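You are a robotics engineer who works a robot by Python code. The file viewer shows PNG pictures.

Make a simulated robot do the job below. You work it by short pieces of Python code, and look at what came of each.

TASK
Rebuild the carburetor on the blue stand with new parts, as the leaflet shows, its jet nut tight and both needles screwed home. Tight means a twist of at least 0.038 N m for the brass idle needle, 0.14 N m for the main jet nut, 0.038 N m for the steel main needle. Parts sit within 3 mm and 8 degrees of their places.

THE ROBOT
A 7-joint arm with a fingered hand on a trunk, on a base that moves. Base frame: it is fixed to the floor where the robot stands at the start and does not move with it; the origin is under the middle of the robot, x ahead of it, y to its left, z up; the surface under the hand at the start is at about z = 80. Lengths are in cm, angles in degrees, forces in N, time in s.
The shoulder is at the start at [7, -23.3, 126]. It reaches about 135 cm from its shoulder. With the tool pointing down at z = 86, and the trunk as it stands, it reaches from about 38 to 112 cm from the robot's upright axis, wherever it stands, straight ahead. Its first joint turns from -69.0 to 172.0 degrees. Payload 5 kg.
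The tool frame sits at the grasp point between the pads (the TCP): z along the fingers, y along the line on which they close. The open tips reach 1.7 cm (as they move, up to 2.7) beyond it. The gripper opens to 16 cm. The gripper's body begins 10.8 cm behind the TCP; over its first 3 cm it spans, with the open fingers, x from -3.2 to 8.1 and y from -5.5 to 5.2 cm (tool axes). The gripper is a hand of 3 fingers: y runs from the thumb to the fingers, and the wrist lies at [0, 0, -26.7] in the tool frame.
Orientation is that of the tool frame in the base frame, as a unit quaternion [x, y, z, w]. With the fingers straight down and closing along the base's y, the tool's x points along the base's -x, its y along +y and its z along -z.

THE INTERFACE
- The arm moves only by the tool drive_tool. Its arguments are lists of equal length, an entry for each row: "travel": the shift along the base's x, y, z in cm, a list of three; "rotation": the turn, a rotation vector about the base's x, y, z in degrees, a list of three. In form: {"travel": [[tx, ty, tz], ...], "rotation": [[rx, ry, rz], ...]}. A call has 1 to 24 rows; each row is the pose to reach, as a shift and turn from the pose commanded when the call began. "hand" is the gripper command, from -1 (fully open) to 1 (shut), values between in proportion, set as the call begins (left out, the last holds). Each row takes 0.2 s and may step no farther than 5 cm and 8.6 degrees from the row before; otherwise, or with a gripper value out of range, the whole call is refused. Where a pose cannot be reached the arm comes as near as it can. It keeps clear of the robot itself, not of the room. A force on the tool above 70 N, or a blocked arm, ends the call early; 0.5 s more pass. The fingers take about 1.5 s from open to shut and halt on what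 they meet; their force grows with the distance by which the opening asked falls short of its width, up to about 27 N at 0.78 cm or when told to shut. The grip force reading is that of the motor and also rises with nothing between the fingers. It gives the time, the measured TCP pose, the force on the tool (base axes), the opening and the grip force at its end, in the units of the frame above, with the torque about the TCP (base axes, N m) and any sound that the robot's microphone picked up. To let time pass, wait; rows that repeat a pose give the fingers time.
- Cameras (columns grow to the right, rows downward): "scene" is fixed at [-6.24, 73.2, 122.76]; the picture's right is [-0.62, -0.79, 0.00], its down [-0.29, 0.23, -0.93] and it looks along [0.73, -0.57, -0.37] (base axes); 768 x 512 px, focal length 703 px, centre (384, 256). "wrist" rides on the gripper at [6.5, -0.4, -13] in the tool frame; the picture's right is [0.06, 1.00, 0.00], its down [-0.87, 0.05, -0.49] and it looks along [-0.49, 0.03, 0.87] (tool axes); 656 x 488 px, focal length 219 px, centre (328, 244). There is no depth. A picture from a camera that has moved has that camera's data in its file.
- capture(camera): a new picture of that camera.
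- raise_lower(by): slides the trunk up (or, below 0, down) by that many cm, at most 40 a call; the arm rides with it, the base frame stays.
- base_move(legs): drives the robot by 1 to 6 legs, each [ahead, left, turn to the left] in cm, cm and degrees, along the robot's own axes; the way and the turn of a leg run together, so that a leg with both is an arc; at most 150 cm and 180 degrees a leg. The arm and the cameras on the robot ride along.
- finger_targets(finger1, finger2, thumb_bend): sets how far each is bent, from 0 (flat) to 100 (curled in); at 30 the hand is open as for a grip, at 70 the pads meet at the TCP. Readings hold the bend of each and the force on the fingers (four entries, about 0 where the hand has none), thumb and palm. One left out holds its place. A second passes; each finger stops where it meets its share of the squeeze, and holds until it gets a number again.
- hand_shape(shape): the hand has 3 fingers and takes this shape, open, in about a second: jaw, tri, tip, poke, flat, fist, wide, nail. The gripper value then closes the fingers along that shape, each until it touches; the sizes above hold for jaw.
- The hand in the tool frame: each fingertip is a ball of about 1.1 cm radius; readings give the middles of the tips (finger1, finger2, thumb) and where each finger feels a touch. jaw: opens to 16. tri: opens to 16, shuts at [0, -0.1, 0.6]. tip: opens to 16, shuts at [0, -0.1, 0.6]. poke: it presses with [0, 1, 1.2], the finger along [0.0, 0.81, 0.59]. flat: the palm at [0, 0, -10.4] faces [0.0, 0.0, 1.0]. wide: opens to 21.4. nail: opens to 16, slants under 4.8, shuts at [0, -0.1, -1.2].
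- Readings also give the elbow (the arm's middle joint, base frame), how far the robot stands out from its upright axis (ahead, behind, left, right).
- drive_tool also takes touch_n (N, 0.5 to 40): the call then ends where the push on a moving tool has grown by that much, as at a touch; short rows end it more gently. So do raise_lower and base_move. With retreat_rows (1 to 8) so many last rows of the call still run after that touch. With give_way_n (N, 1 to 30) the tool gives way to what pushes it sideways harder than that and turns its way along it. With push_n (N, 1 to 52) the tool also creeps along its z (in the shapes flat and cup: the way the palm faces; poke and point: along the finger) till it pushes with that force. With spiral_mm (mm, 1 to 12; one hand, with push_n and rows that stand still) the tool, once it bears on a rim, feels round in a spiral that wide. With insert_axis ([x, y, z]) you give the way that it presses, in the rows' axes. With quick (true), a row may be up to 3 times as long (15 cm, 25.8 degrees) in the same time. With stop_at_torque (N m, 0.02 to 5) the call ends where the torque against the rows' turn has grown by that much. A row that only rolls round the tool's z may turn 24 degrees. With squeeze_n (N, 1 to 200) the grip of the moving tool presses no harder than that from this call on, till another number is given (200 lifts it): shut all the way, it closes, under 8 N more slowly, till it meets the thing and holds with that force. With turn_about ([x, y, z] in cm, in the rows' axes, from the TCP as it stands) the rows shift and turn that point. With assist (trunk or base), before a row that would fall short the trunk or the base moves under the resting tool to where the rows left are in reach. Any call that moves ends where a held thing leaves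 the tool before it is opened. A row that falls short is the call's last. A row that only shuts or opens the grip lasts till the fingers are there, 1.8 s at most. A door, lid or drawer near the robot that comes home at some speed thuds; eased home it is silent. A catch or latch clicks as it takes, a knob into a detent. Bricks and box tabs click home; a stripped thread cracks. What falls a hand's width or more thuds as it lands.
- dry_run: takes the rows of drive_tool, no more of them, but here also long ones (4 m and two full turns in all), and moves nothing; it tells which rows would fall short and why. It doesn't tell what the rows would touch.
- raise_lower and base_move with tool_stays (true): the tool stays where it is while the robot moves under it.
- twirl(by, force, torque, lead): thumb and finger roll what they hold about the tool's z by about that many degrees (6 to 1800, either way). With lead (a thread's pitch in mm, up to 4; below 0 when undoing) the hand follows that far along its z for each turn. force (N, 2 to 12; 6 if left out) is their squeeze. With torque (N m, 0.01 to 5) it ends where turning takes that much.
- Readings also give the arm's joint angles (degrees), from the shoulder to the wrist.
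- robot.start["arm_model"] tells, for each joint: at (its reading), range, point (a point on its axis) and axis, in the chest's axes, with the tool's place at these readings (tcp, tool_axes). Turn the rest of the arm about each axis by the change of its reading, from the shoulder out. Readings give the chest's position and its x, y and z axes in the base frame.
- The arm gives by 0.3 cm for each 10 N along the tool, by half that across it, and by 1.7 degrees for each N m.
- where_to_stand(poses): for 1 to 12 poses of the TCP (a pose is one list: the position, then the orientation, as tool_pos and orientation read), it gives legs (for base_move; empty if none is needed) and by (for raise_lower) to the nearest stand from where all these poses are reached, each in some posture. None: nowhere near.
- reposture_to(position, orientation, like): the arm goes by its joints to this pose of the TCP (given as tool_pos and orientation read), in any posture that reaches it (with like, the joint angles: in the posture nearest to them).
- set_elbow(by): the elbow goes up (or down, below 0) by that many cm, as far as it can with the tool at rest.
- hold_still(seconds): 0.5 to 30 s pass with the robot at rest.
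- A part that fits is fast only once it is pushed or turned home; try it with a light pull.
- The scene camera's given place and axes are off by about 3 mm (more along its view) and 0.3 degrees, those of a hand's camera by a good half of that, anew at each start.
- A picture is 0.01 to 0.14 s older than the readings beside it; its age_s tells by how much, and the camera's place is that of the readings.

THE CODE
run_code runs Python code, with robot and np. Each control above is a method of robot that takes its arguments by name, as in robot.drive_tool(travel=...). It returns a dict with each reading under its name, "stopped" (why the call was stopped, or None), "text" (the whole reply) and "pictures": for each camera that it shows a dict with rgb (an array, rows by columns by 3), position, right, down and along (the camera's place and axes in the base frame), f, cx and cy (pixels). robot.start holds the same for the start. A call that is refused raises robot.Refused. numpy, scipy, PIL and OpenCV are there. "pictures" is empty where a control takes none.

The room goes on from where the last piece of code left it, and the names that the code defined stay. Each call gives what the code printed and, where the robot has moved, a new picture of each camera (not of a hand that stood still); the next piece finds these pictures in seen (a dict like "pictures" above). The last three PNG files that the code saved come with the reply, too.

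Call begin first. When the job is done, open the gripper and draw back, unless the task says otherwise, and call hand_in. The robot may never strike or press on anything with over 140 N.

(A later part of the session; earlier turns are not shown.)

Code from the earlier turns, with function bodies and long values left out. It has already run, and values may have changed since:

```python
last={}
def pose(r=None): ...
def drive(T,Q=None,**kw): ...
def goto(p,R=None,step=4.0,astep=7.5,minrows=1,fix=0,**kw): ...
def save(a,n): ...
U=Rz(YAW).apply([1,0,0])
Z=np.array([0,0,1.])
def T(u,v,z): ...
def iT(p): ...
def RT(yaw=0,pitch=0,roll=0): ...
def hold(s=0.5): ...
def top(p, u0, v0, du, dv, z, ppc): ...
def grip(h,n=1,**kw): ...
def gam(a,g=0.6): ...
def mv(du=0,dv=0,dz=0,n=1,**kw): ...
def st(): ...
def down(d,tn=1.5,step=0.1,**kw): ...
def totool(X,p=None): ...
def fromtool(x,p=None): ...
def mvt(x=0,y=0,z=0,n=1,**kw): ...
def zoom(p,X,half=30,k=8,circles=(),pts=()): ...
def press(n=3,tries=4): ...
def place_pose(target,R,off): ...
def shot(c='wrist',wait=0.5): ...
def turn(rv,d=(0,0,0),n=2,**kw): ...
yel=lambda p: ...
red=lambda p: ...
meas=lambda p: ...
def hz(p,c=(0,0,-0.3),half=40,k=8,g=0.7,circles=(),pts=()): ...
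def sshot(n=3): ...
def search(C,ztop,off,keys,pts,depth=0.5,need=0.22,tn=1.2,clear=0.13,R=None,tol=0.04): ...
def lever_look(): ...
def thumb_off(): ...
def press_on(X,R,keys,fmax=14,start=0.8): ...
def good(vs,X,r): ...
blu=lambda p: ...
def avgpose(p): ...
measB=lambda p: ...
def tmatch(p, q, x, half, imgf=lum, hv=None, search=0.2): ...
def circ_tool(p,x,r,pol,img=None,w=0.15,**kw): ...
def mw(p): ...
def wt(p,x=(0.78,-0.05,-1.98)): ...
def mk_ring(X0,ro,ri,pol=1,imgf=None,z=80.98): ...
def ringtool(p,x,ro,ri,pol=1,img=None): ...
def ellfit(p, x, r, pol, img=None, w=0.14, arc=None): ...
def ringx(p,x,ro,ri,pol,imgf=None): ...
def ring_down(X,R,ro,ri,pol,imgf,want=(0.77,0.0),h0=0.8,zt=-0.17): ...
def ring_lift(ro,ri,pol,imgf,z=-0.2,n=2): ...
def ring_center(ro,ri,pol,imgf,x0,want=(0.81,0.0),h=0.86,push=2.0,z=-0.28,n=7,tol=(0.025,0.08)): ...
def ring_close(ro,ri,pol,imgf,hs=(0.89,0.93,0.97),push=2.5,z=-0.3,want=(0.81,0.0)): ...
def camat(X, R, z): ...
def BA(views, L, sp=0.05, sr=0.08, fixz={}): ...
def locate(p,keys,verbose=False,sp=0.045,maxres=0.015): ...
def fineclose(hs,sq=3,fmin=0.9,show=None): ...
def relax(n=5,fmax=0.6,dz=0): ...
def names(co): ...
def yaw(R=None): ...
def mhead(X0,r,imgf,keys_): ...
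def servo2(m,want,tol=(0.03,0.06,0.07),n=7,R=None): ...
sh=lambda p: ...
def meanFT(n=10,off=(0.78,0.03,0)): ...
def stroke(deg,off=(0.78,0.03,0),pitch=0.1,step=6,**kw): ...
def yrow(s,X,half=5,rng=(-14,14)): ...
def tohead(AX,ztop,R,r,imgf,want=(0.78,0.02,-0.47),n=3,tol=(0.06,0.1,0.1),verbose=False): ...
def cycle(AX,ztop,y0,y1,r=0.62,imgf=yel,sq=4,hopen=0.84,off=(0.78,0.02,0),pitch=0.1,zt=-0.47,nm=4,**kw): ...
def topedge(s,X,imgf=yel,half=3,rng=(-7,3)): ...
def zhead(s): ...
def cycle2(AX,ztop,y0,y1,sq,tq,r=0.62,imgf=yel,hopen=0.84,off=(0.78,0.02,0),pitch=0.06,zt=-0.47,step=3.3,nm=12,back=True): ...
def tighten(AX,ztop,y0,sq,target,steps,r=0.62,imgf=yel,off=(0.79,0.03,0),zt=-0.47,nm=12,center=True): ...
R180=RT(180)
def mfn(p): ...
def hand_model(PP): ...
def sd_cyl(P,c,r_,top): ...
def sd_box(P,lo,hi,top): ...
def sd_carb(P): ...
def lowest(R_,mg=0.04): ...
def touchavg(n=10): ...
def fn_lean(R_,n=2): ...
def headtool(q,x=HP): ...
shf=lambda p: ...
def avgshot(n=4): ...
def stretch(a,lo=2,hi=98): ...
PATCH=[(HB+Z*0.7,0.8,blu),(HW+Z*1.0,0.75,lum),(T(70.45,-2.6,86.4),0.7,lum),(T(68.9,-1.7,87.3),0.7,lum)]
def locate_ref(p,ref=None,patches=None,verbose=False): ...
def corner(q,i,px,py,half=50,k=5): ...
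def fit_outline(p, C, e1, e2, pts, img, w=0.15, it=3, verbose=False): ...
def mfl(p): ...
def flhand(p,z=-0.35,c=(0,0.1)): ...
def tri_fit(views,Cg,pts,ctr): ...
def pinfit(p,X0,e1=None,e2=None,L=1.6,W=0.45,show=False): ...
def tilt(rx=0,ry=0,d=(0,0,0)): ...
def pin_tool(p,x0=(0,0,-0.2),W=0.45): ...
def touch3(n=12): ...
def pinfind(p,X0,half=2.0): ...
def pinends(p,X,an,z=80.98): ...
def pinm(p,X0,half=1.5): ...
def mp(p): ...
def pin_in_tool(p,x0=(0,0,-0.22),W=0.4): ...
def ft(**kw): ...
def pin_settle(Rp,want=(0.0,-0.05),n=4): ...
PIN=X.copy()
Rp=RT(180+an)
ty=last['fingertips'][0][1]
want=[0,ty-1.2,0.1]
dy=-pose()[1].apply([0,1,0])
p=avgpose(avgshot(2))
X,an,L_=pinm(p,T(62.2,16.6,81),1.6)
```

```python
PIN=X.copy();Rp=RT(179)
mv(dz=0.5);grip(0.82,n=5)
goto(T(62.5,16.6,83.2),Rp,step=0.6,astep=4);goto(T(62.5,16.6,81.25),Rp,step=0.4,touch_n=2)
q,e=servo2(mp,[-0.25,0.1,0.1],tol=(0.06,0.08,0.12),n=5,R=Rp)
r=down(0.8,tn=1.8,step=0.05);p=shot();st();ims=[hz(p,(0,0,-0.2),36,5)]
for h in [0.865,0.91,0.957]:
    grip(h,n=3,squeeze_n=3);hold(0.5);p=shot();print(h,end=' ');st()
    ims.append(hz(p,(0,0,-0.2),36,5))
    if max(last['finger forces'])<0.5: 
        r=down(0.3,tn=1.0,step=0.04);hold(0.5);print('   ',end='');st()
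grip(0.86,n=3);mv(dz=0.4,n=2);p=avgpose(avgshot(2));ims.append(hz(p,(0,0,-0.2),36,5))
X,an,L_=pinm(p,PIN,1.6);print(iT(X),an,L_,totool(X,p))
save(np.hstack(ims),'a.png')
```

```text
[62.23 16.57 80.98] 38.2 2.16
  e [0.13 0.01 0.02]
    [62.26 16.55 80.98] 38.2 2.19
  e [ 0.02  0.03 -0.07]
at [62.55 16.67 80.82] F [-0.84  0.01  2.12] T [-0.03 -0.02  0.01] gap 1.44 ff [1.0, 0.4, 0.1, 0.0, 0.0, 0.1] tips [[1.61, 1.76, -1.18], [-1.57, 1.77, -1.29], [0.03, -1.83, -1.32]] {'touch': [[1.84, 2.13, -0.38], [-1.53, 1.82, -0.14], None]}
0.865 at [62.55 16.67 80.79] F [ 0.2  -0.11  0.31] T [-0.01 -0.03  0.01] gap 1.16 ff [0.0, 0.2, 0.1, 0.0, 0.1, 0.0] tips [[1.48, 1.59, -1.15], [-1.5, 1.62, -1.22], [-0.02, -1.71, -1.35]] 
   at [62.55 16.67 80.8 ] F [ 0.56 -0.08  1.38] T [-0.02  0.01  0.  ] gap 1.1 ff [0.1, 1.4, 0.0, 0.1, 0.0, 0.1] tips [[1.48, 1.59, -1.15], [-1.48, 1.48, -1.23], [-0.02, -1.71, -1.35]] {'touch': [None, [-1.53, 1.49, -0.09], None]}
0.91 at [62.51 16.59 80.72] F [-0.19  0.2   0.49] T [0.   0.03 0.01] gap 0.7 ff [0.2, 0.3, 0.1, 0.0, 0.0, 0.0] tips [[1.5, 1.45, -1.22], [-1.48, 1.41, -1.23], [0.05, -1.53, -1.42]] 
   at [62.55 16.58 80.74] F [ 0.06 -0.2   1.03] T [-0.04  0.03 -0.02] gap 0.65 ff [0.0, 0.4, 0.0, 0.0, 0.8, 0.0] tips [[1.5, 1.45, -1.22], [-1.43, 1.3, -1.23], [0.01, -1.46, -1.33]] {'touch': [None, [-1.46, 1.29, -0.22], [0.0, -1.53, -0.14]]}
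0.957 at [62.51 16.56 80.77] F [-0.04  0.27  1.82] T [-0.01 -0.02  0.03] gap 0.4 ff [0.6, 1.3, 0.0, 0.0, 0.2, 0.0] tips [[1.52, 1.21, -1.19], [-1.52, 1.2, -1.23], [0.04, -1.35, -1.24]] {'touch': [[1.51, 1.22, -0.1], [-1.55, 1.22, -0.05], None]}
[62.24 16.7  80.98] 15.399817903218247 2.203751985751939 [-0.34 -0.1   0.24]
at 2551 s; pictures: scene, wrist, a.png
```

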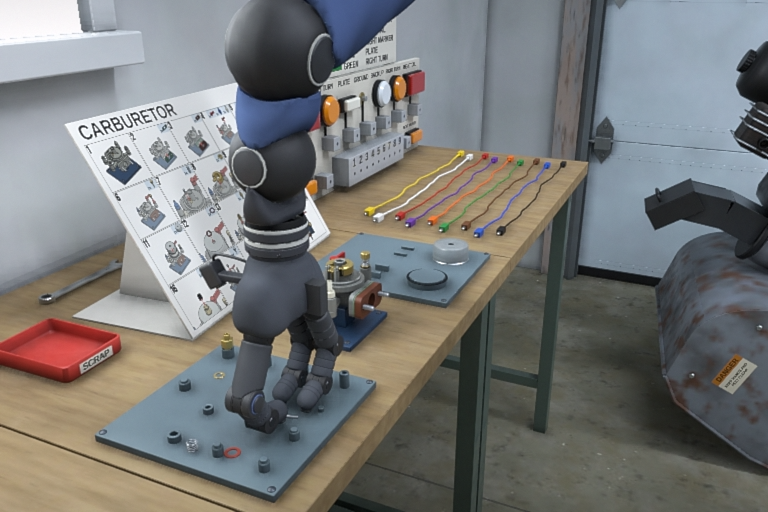

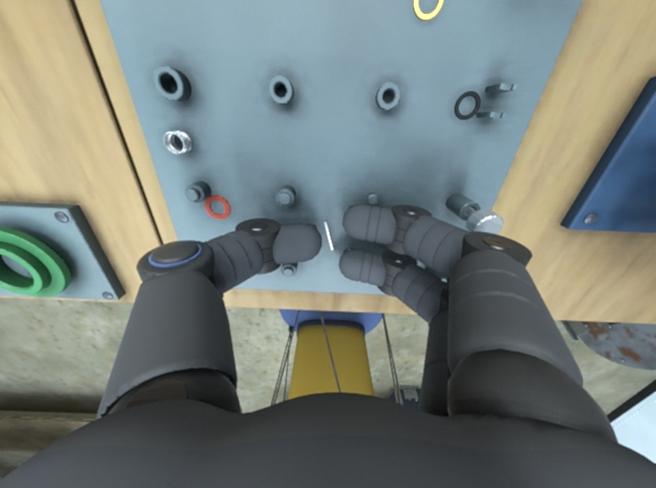

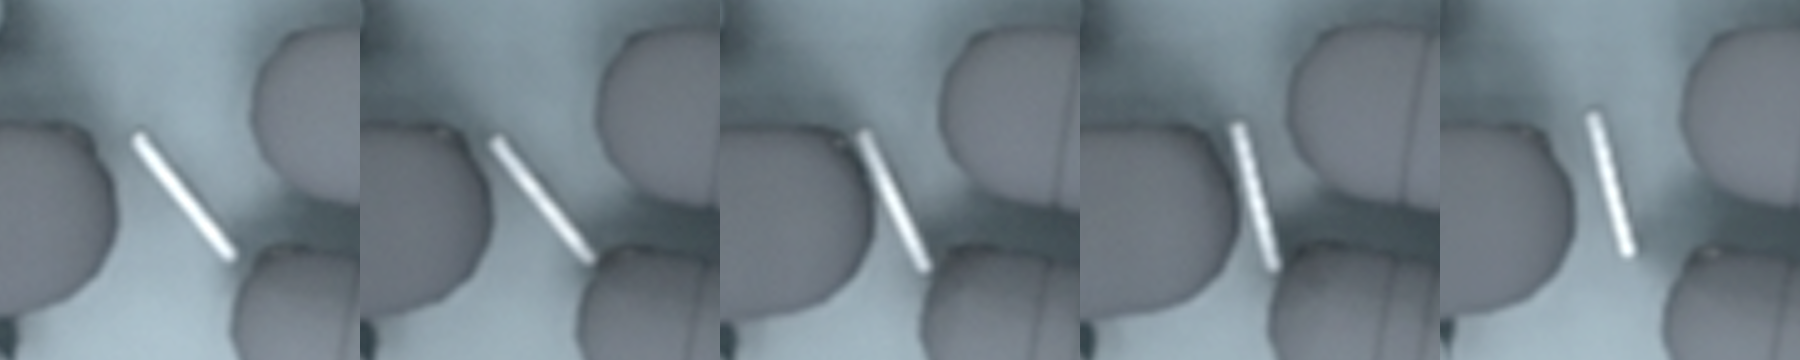

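```python
PIN=X.copy();Rp=RT(191)
goto(place_pose(PIN+Z*0.2,Rp,[0,-0.05,0]),Rp,step=0.3,astep=3,touch_n=2)
grip(0.91,n=3)
q,e=servo2(lambda p:(PIN,avgpose(p)),[0.0,-0.05,0.05],tol=(0.05,0.07,0.12),n=4,R=Rp)
p=pin_settle(Rp,want=(-0.02,-0.05),n=6)
print(iT(pose()[1].apply([0,0,1]))*57.3)
press(3);hold(0.5);st();p=avgshot(2);print(pin_in_tool(p,(0,-0.05,-0.23)))
save(hz(p,(0,0,-0.2),30,10),'a.png')
```

```text
e [ 0.09  0.03 -0.06]
  e [-0.07  0.    0.09]
  e [0.04 0.07 0.09]
at [62.35 16.64 80.9 ] F [-0.04 -0.33  1.74] T [-0.01  0.02 -0.02] gap 0.72 ff [0.4, 0.6, 0.0, 0.1, 0.7, 0.1] tips [[1.55, 1.4, -1.15], [-1.51, 1.35, -1.2], [-0.01, -1.56, -1.3]] {'touch': [[1.7, 1.95, -0.25], [-1.42, 1.36, -0.11], [0.0, -1.53, -0.12]]}
   pin [-0.05 -0.02 -0.22] -3.8 2.31
[  0.13   0.1  -57.3 ]
at [62.37 16.65 80.88] F [-1.42 -0.14  2.83] T [-0.01 -0.04 -0.02] gap 0.76 ff [0.8, 1.3, 0.0, 0.0, 1.4, 0.0] tips [[1.55, 1.4, -1.15], [-1.51, 1.35, -1.2], [-0.01, -1.56, -1.3]] {'touch': [[2.0, 2.95, -0.65], [-1.49, 1.41, -0.25], [-0.05, -1.65, -0.1]]}
(array([-0.06, -0.01, -0.23]), np.float64(-4.2), np.float64(2.29))
at 2560 s; pictures: scene, wrist, a.png
```

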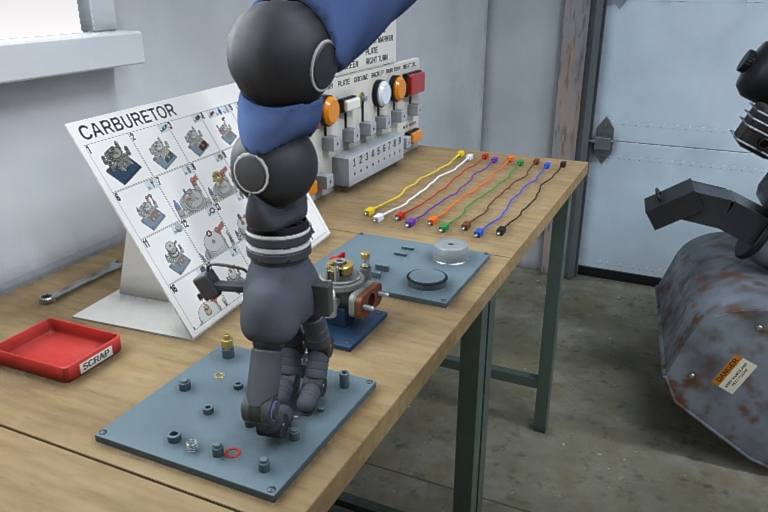

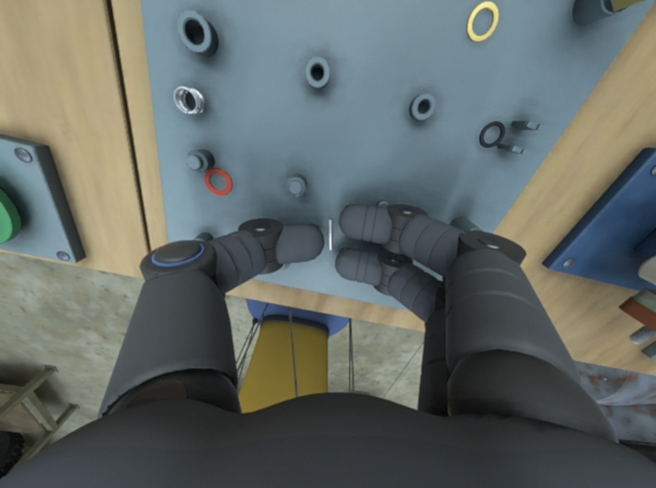

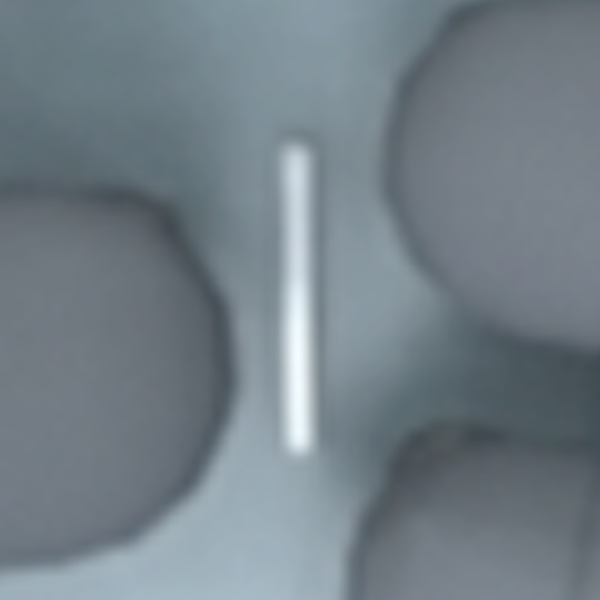

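```python
grip(0.955,n=3);press(4);hold(0.5);st();p=avgshot(2);print(pin_in_tool(p,(0,-0.05,-0.23),0.3))
grip(1.0,n=3,squeeze_n=4);hold(1.5);st()
r=drive([Z*0.06*(i+1) for i in range(8)]);print(r['stopped'])
for i in range(3):
    hold(2);st()
A=touch3(10)
p=avgshot(3);s=sshot(3)
save(hz(p,(0,0,-0.2),30,10),'a.png');save(zoom(s,fromtool((0,0,0),s),45,8),'b.png')
```

```text
at [62.43 16.71 80.62] F [-1.6  -0.62  5.21] T [-0.08 -0.06 -0.04] gap 0.66 ff [2.9, 1.7, 0.0, 0.1, 0.8, 0.0] tips [[1.55, 1.21, -1.21], [-1.55, 1.28, -1.28], [0.03, -1.39, -1.44]] {'touch': [[2.07, 2.92, -0.74], [-1.44, 1.31, -0.22], [-0.01, -1.41, -0.17]]}
(array([-0.11, -0.07, -0.23]), np.float64(-4.5), np.float64(2.22))
at [62.44 16.7  80.6 ] F [-1.53 -0.74  4.46] T [-0.08 -0.08 -0.03] gap 0.41 ff [3.1, 0.4, 0.0, 0.0, 0.9, 0.0] tips [[1.52, 1.09, -1.31], [-1.6, 1.11, -1.29], [-0.03, -1.19, -1.35]] {'touch': [[1.84, 3.02, -0.79], [-1.52, 1.11, -0.32], [0.04, -1.17, -0.29]]}
stopped in row 6: the held thing left the tool; the commanded pose is now the measured one
at [62.47 16.65 80.74] F [-0.11  0.05  0.2 ] T [ 0.02 -0.    0.01] gap 0.0 ff [1.1, 1.1, 0.0, 0.0, 1.3, 0.1] tips [[1.51, 0.78, -1.19], [-1.51, 0.75, -1.18], [-0.01, -0.86, -1.39]] {'touch': [[1.12, 0.26, -0.35], [-1.18, 0.22, -0.45], [0.17, 0.05, -0.51]]}
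at [62.47 16.65 80.74] F [-0.05  0.22  0.27] T [ 0.01 -0.   -0.01] gap 0.0 ff [1.0, 1.2, 0.1, 0.0, 1.3, 0.1] tips [[1.51, 0.78, -1.19], [-1.51, 0.75, -1.18], [-0.01, -0.86, -1.39]] {'touch': [[1.15, 0.19, -0.48], [-1.12, 0.19, -0.44], [0.05, -0.02, -0.49]]}
at [62.47 16.65 80.74] F [0.07 0.41 0.27] T [-0.02  0.01 -0.03] gap 0.0 ff [1.1, 1.1, 0.0, 0.1, 1.4, 0.1] tips [[1.51, 0.78, -1.19], [-1.51, 0.75, -1.18], [-0.01, -0.86, -1.39]] {'touch': [[1.08, 0.14, -0.41], [-1.1, 0.18, -0.41], [0.11, 0.04, -0.51]]}
10 [[1.095, 0.201, -0.418], [-1.102, 0.197, -0.402], [0.107, 0.006, -0.504]] [1.2, 1.2, 0.1, 0.0, 1.4, 0.0]
at 2580 s; pictures: scene, wrist, a.png, b.png
```

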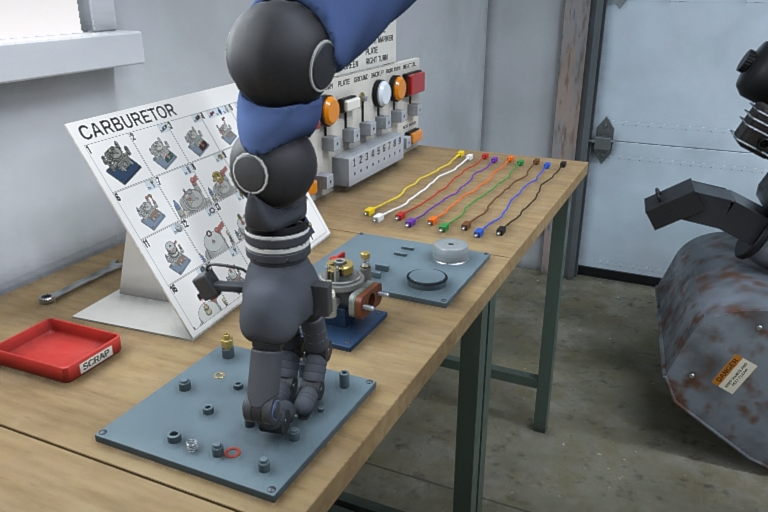

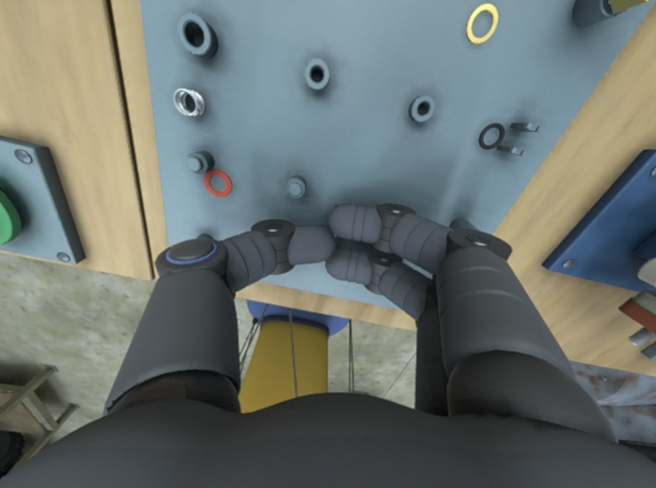

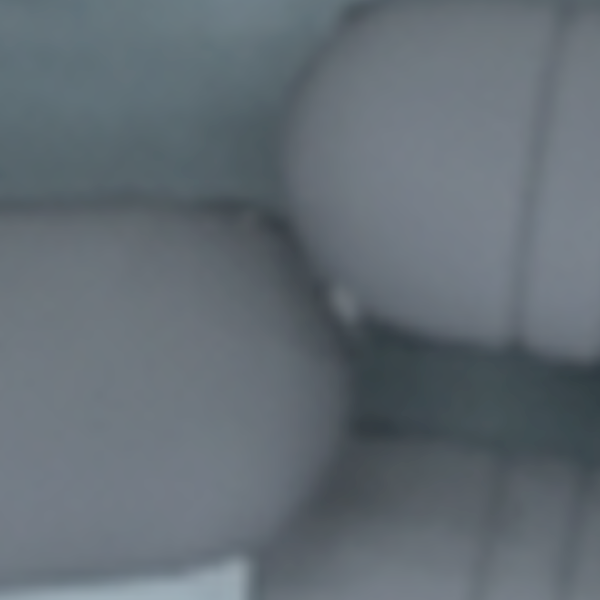

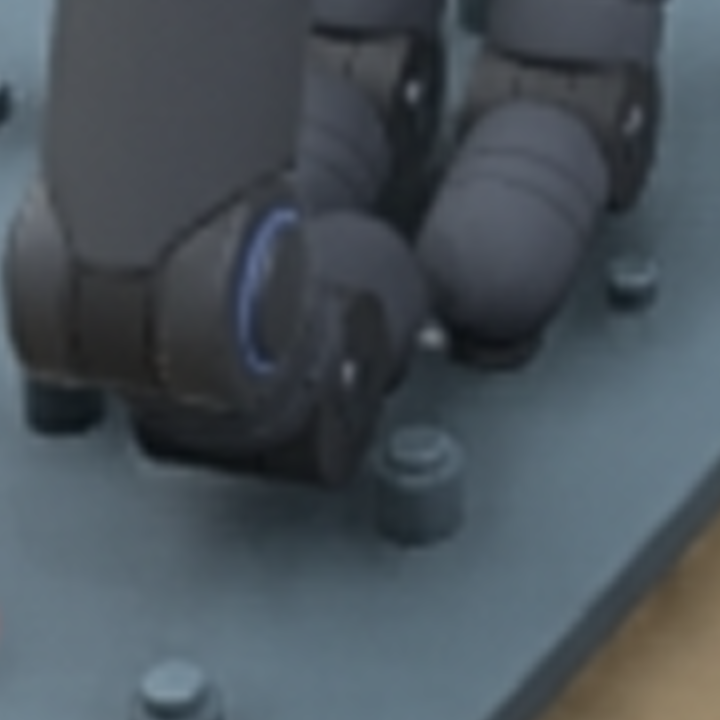

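```python
r=drive([Z*0.1*(i+1) for i in range(8)]);hold(2);st()
if max(last['finger forces'])>0.7:
    goto(T(62.45,16.7,91.5),R180,step=0.8,astep=1.5);st()
    goto(T(64.3,-2.6,91.5),R180,step=1.0);st()
    goto(T(64.3,-2.6,89.9),R180,step=0.4,touch_n=1.5)
    A=touch3(8)
    p=avgshot(5);q=locate(p,['tube','ihead','wtop'],verbose=True)
    save(gam(zoom(q,T(68,-4,88.9),110,4),0.8),'a.png');save(top(q,67.63,-2.9,4,4,89.45,200),'b.png')
    print([(iT(X).round(2),h) for X,h,f in PATCH])
```

```text
at [62.4  16.66 81.54] F [ 0.09 -0.11  0.  ] T [-0.01 -0.04 -0.01] gap 0.0 ff [0.9, 0.9, 0.0, 0.0, 1.2, 0.0] tips [[1.51, 0.78, -1.19], [-1.51, 0.75, -1.18], [-0.01, -0.86, -1.39]] {'touch': [[1.09, 0.1, -0.51], [-0.97, 0.11, -0.41], [0.07, -0.07, -0.55]]}
at [62.53 16.62 91.48] F [-0.41 -0.35 -0.2 ] T [ 0.01 -0.    0.  ] gap 0.0 ff [1.0, 1.0, 0.0, 0.0, 1.3, 0.0] tips [[1.51, 0.78, -1.19], [-1.51, 0.75, -1.18], [-0.01, -0.86, -1.39]] {'touch': [[1.08, 0.22, -0.37], [-1.07, 0.1, -0.36], [0.17, 0.02, -0.58]]}
at [64.23 -2.48 91.45] F [ 0.54 -0.05 -1.  ] T [-0.02  0.01  0.01] gap 0.0 ff [1.0, 1.1, 0.1, 0.0, 1.4, 0.1] tips [[1.51, 0.78, -1.19], [-1.51, 0.75, -1.18], [-0.01, -0.86, -1.39]] {'touch': [[1.09, 0.19, -0.36], [-0.94, 0.15, -0.38], [0.26, -0.01, -0.46]]}
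8 [[1.129, 0.2, -0.399], [-1.024, 0.11, -0.385], [0.211, 0.024, -0.505]] [0.9, 1.0, 0.0, 0.0, 1.4, 0.1]
    tube [-0.1, 0.016, 0.0] 0.465 0.008 48
    ihead [-0.121, 0.008, 0.0] 0.62 0.022 43
    wtop [-0.103, 0.033, 0.0] 0.171 0.002 48
[(array([70.22, -0.44, 87.45]), 0.8), (array([66.42,  0.16, 87.74]), 0.75), (array([70.45, -2.6 , 86.4 ]), 0.7), (array([68.9, -1.7, 87.3]), 0.7)]
at 2597 s; pictures: scene, wrist, a.png, b.png
```

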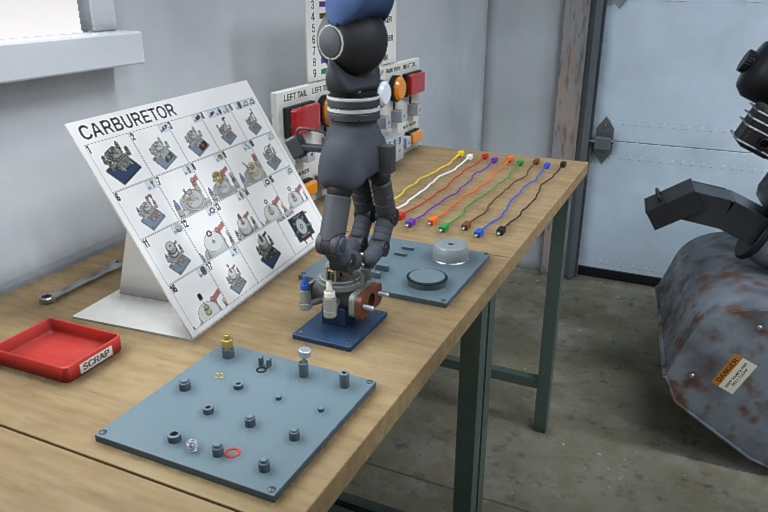

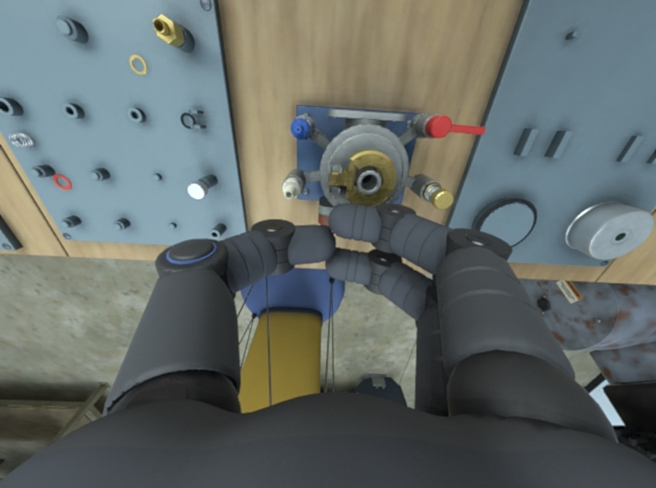

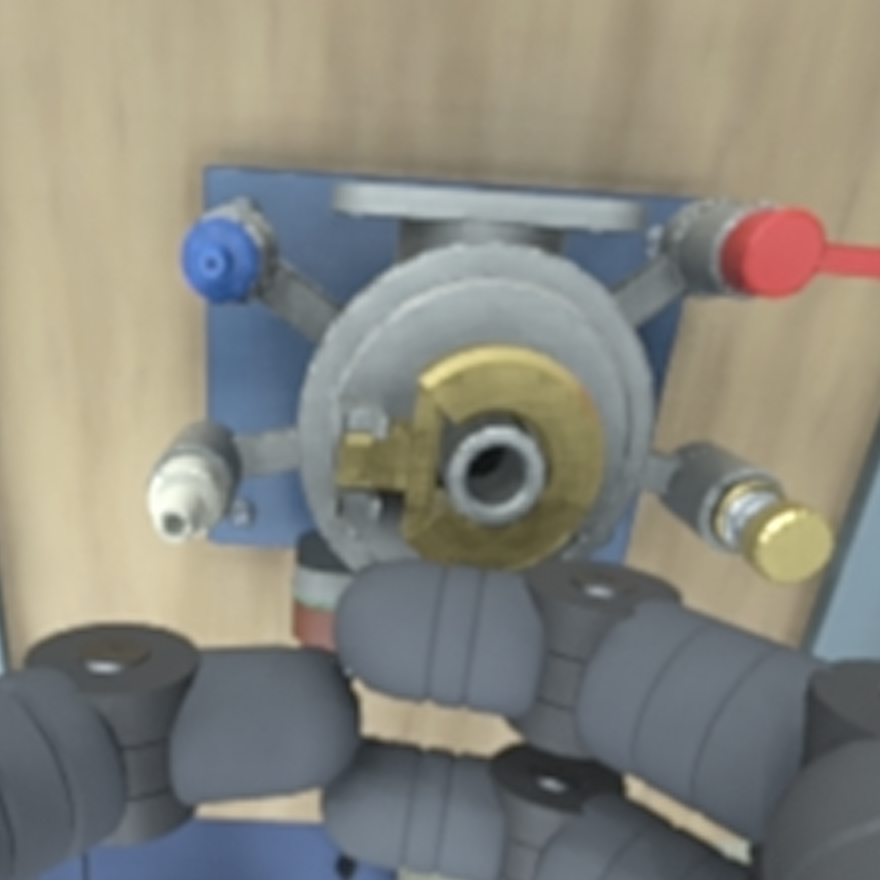

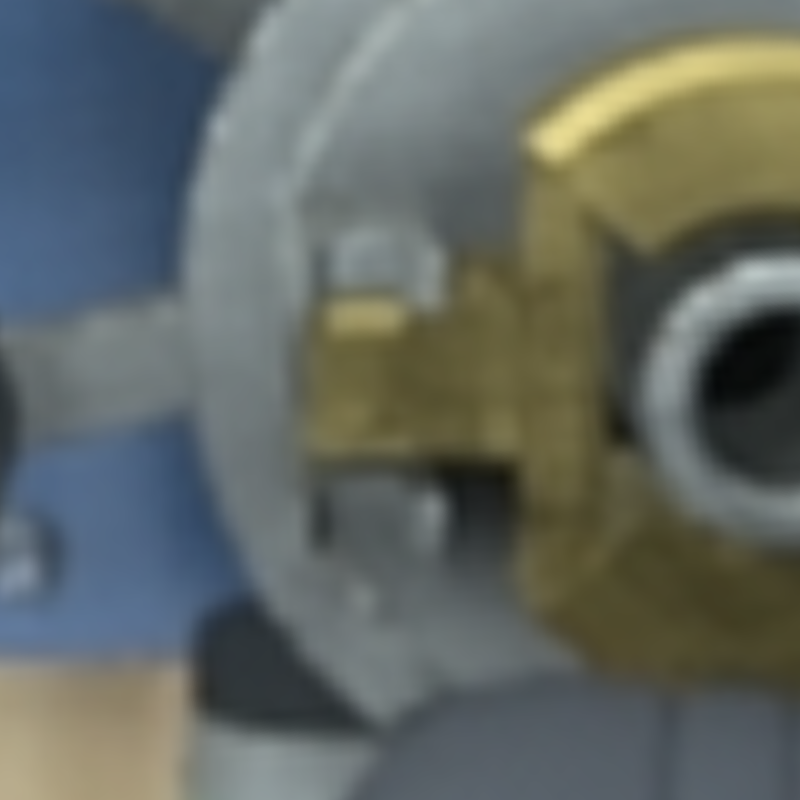

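```python
RF2=q
PATCH2=[(T(70.22,-0.44,87.9),0.85,blu),(T(70.83,-9.0,87.87),0.95,red),(T(70.83,-11.3,87.8),0.7,red)]
def loc2(p,verbose=False): return locate_ref(p,RF2,PATCH2,verbose)
def align2(target,off,R,tol=0.03,ztol=0.08,n=8):
    for i in range(n):
        q=loc2(avgshot(2));d=iT(np.array(target)-fromtool(off,q))
        print('  err',d.round(3).tolist(),q['nlm'],round(q['res'],2),'pose diff',iT(q['tool'][0]-pose()[0]).round(2),'yaw',round(yaw(),1),last['finger forces'])
        if abs(d[1])<tol and abs(d[0])<2.5*tol and abs(d[2])<ztol: break
        if i==n-1: break
        rv=iT((R*q['tool'][1].inv()).as_rotvec(degrees=True))
        if np.linalg.norm(rv)<0.4: rv=(0,0,0)
        r=turn(rv,d,n=max(1,int(np.linalg.norm(d)/0.3)),**({'touch_n':1.5} if d[2]<-0.1 else {}))
        if r['stopped']: break
    return q,d
SLOT=T(67.63,-2.765,89.45);POFF2=[0.05,0.15,-0.2]
goto(place_pose(SLOT+Z*0.6,R180,POFF2),R180,step=0.4,touch_n=1.5)
q=loc2(avgshot(3),True)
q,d=align2(SLOT+Z*0.45,POFF2,R180)
save(gam(zoom(q,T(68,-4,88.9),110,4),0.8),'a.png');s=sshot(4);save(zoom(s,SLOT,40,10),'b.png')
```

```text
[0.12 0.1 ] 0.962
     [0.05 0.12] 0.956
     [0.02 0.11] 0.982
  err [0.102, -0.138, -0.257] 3 0.92 pose diff [-0.18 -0.06 -0.03] yaw 179.8 [1.1, 1.0, 0.1, 0.1, 1.4, 0.1]
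  err [-0.02, 0.001, -0.068] 3 0.68 pose diff [-0.07 -0.09  0.05] yaw 180.3 [1.0, 1.0, 0.1, 0.0, 1.5, 0.1]
at 2603 s; pictures: scene, wrist, a.png, b.png
```

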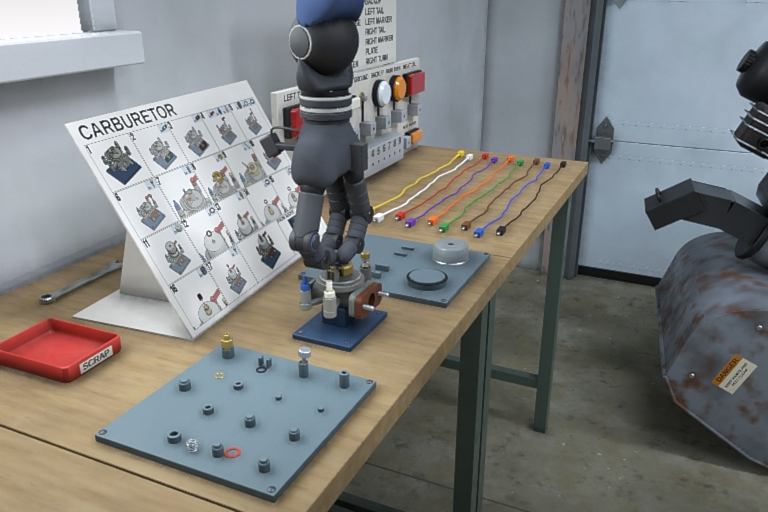

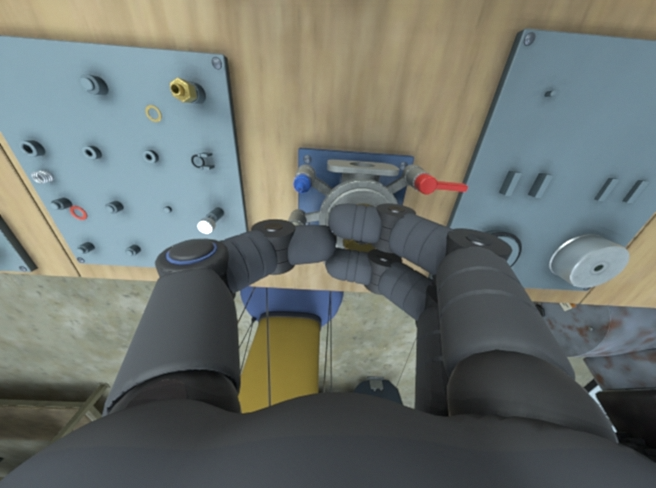

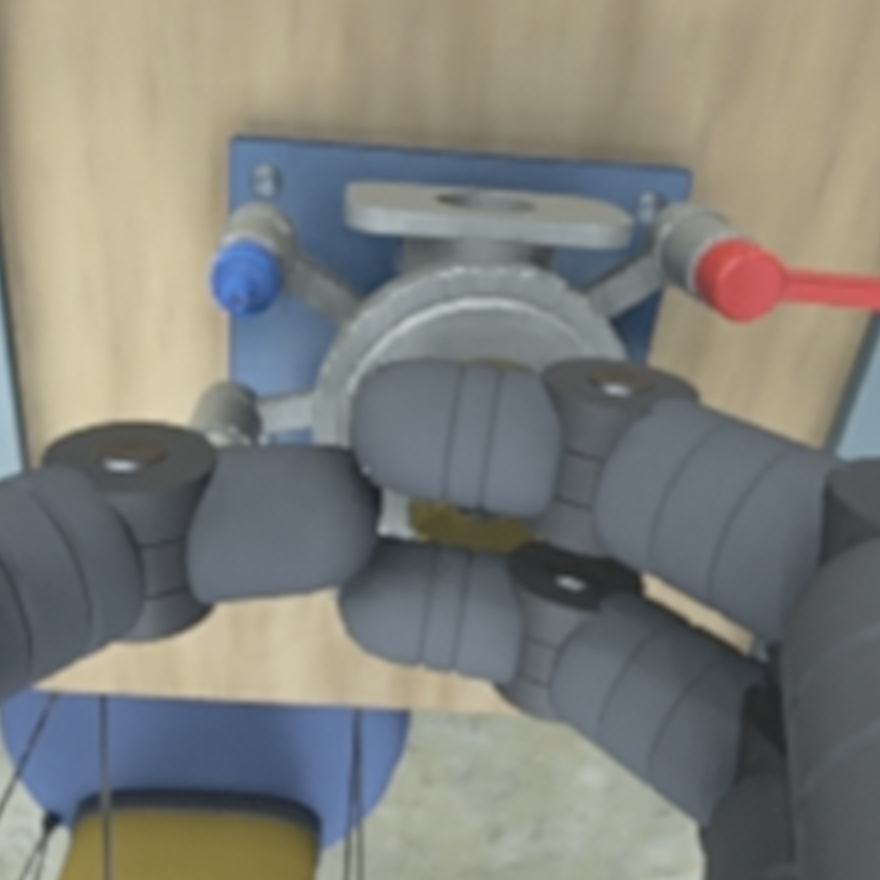

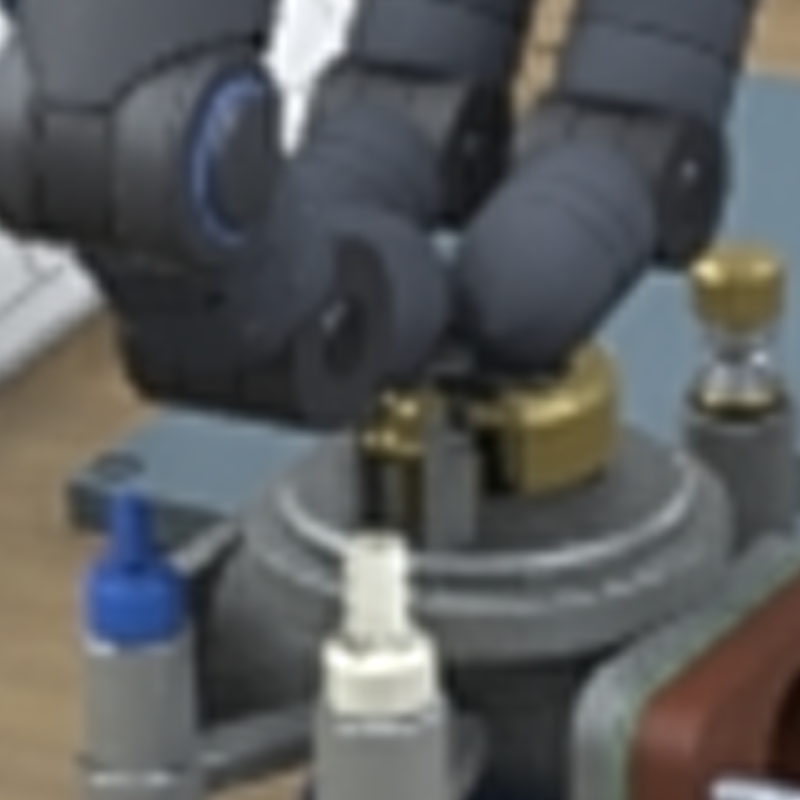

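```python
r=down(0.75,tn=1.0,step=0.04);hold(0.6);st()
q=loc2(avgshot(3),True);print(r['stopped'] is not None,iT(fromtool(POFF2,q)-SLOT).round(3),yaw(),iT(pose()[1].apply([0,0,1]))*57.3)
A=touch3(6)
save(gam(zoom(q,T(68,-3,89.4),60,7,pts=[SLOT+U*0.6,SLOT-U*0.6]),0.7),'a.png');s=sshot(4);save(gam(zoom(s,SLOT,40,10),0.7),'b.png')
```

```text
at [67.66 -2.48 89.24] F [-0.35  0.08  0.38] T [ 0.02 -0.02  0.  ] gap 0.0 ff [1.8, 1.3, 0.0, 0.0, 2.7, 0.1] tips [[1.51, 0.78, -1.19], [-1.51, 0.75, -1.18], [-0.01, -0.86, -1.39]] {'touch': [[1.11, 0.14, -0.37], [-1.02, 0.03, -0.56], [0.07, -0.08, -0.42]]}
     [0.14 0.02] 0.963
     [0.09 0.07] 0.946
     [0.04 0.06] 0.975
True [-0.03  0.07  0.01] 180.29445040514125 [ -0.03  -0.11 -57.3 ]
6 [[1.132, 0.068, -0.37], [-0.997, 0.117, -0.52], [-0.003, 0.022, -0.412]] [1.9, 1.3, 0.1, 0.0, 2.8, 0.0]
at 2611 s; pictures: scene, wrist, a.png, b.png
```

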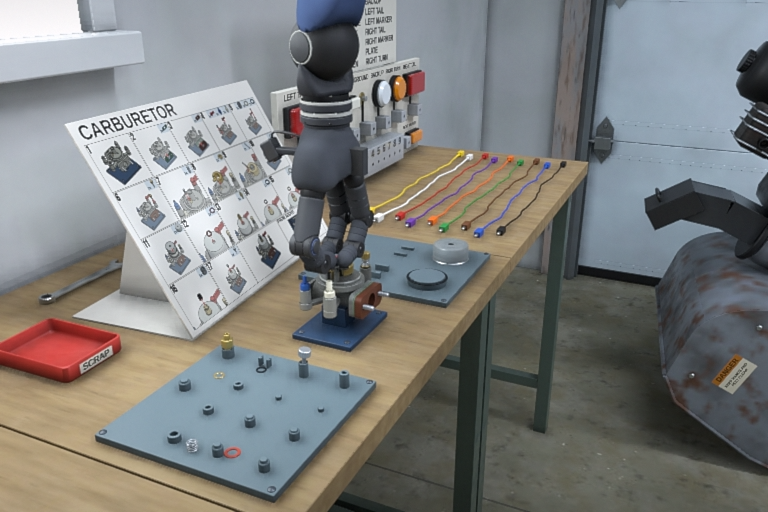

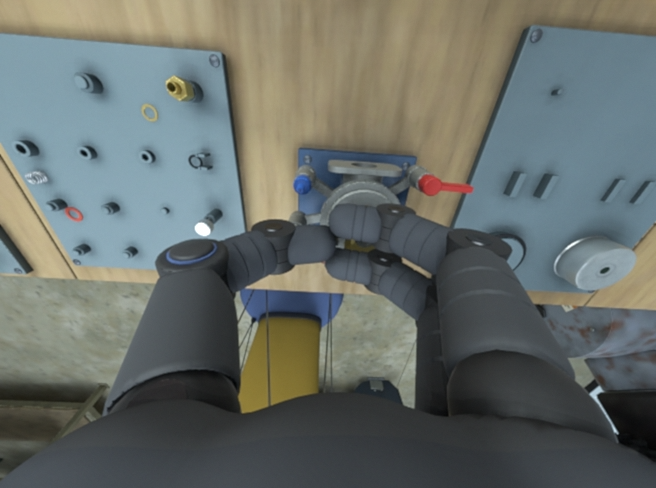

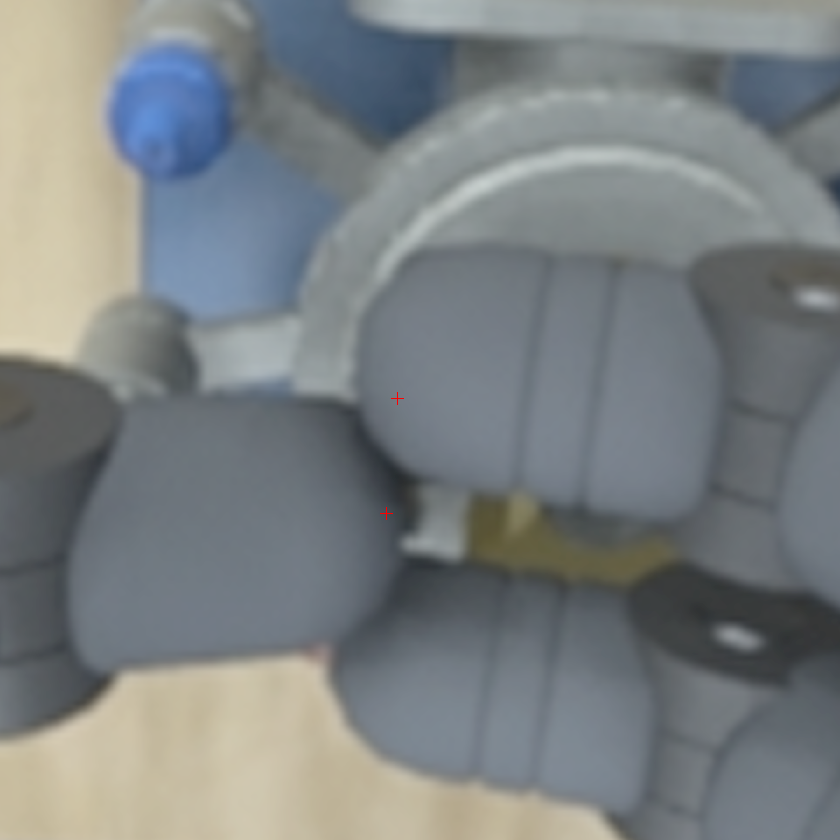

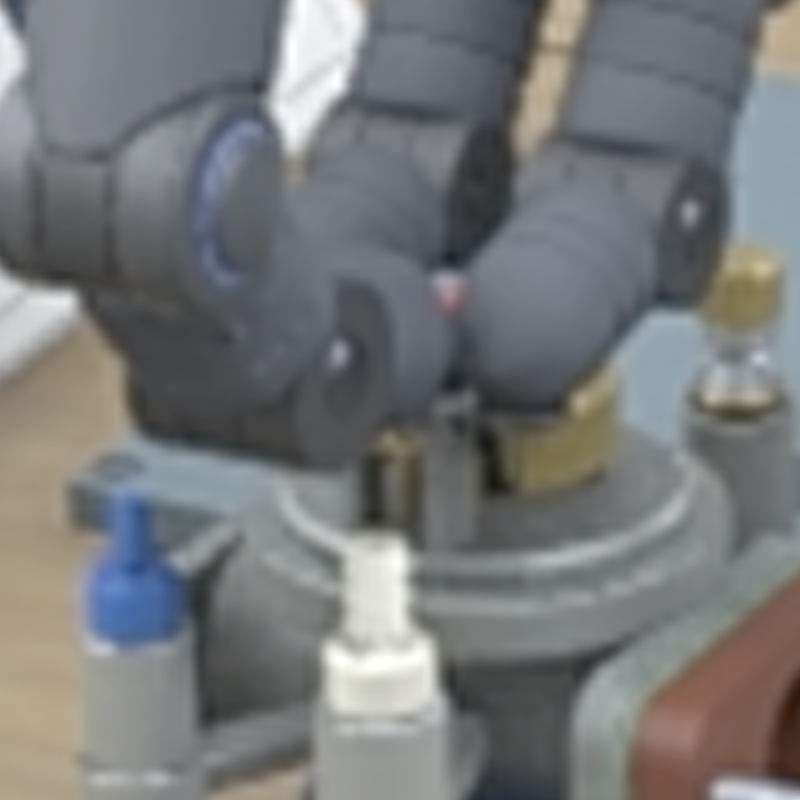

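```python
mv(dz=0.12);hold(0.5);st()
POFF2=[0.05,0.13,-0.2]
q,d=align2(SLOT+Z*0.08,POFF2,R180,tol=0.025,ztol=0.07,n=10)
A=touch3(10);st()
```

```text
at [67.77 -2.63 89.41] F [ 0.29 -0.35  0.09] T [-0.02  0.02  0.02] gap 0.0 ff [1.9, 1.3, 0.0, 0.1, 1.9, 0.1] tips [[1.51, 0.78, -1.19], [-1.51, 0.75, -1.18], [-0.01, -0.86, -1.39]] {'touch': [[1.08, 0.05, -0.41], [-1.07, 0.1, -0.48], [-0.02, -0.04, -0.5]]}
  err [-0.001, -0.03, -0.055] 3 0.68 pose diff [-0.19  0.03 -0.03] yaw 180.3 [1.8, 1.3, 0.0, 0.1, 1.9, 0.1]
  err [-0.001, -0.03, -0.054] 3 0.68 pose diff [-0.19  0.03 -0.03] yaw 180.3 [1.7, 1.3, 0.0, 0.0, 1.9, 0.0]
  err [0.025, 0.008, 0.012] 3 0.92 pose diff [-0.18  0.04 -0.04] yaw 180.3 [1.8, 1.3, 0.1, 0.0, 1.9, 0.0]
10 [[1.091, 0.086, -0.386], [-0.999, 0.074, -0.513], [0.012, -0.012, -0.505]] [1.8, 1.2, 0.1, 0.0, 1.9, 0.1]
at [67.73 -2.68 89.36] F [-0.42  0.24  0.35] T [ 0.    0.01 -0.02] gap 0.0 ff [1.8, 1.2, 0.1, 0.0, 1.9, 0.1] tips [[1.51, 0.78, -1.19], [-1.51, 0.75, -1.18], [-0.01, -0.86, -1.39]] {'touch': [[1.09, 0.13, -0.42], [-1.05, 0.02, -0.55], [0.0, 0.04, -0.47]]}
at 2619 s; pictures: scene, wrist
```

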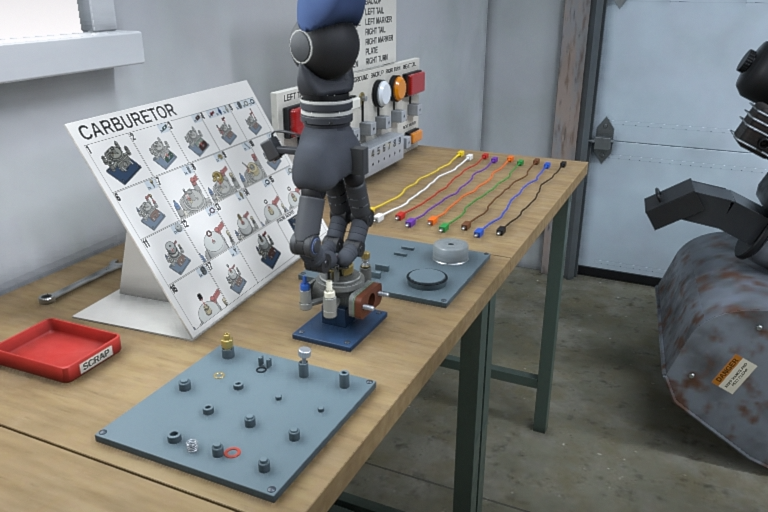

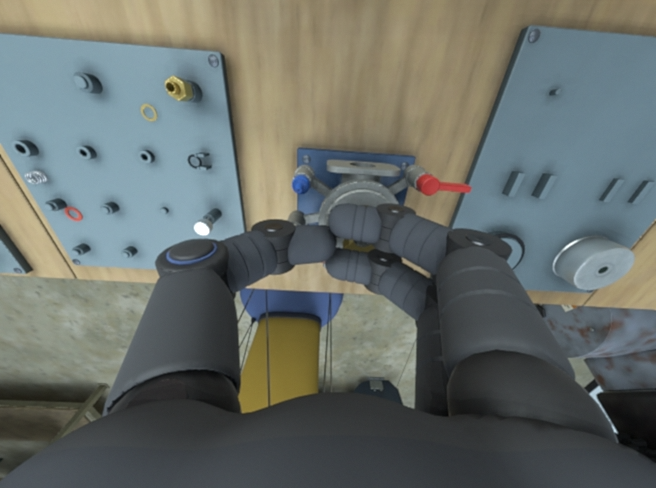

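```python
grip(0.957,n=2);p=avgshot(5);st();q=loc2(p)
save(gam(zoom(q,T(67.63,-2.8,89.2),36,11,pts=[T(67.63+a,-2.765,89.1) for a in (-1.1,1.1)]),0.7),'a.png');s=sshot(4);save(gam(zoom(s,SLOT,40,10),0.7),'b.png')
```

```text
at [67.73 -2.68 89.36] F [-0.29  0.06  0.02] T [ 0.01 -0.02  0.  ] gap 0.3 ff [0.0, 0.0, 0.0, 0.0, 0.0, 0.0] tips [[1.44, 1.12, -1.23], [-1.48, 1.19, -1.27], [-0.03, -1.27, -1.31]]
at 2622 s; pictures: scene, wrist, a.png, b.png
```

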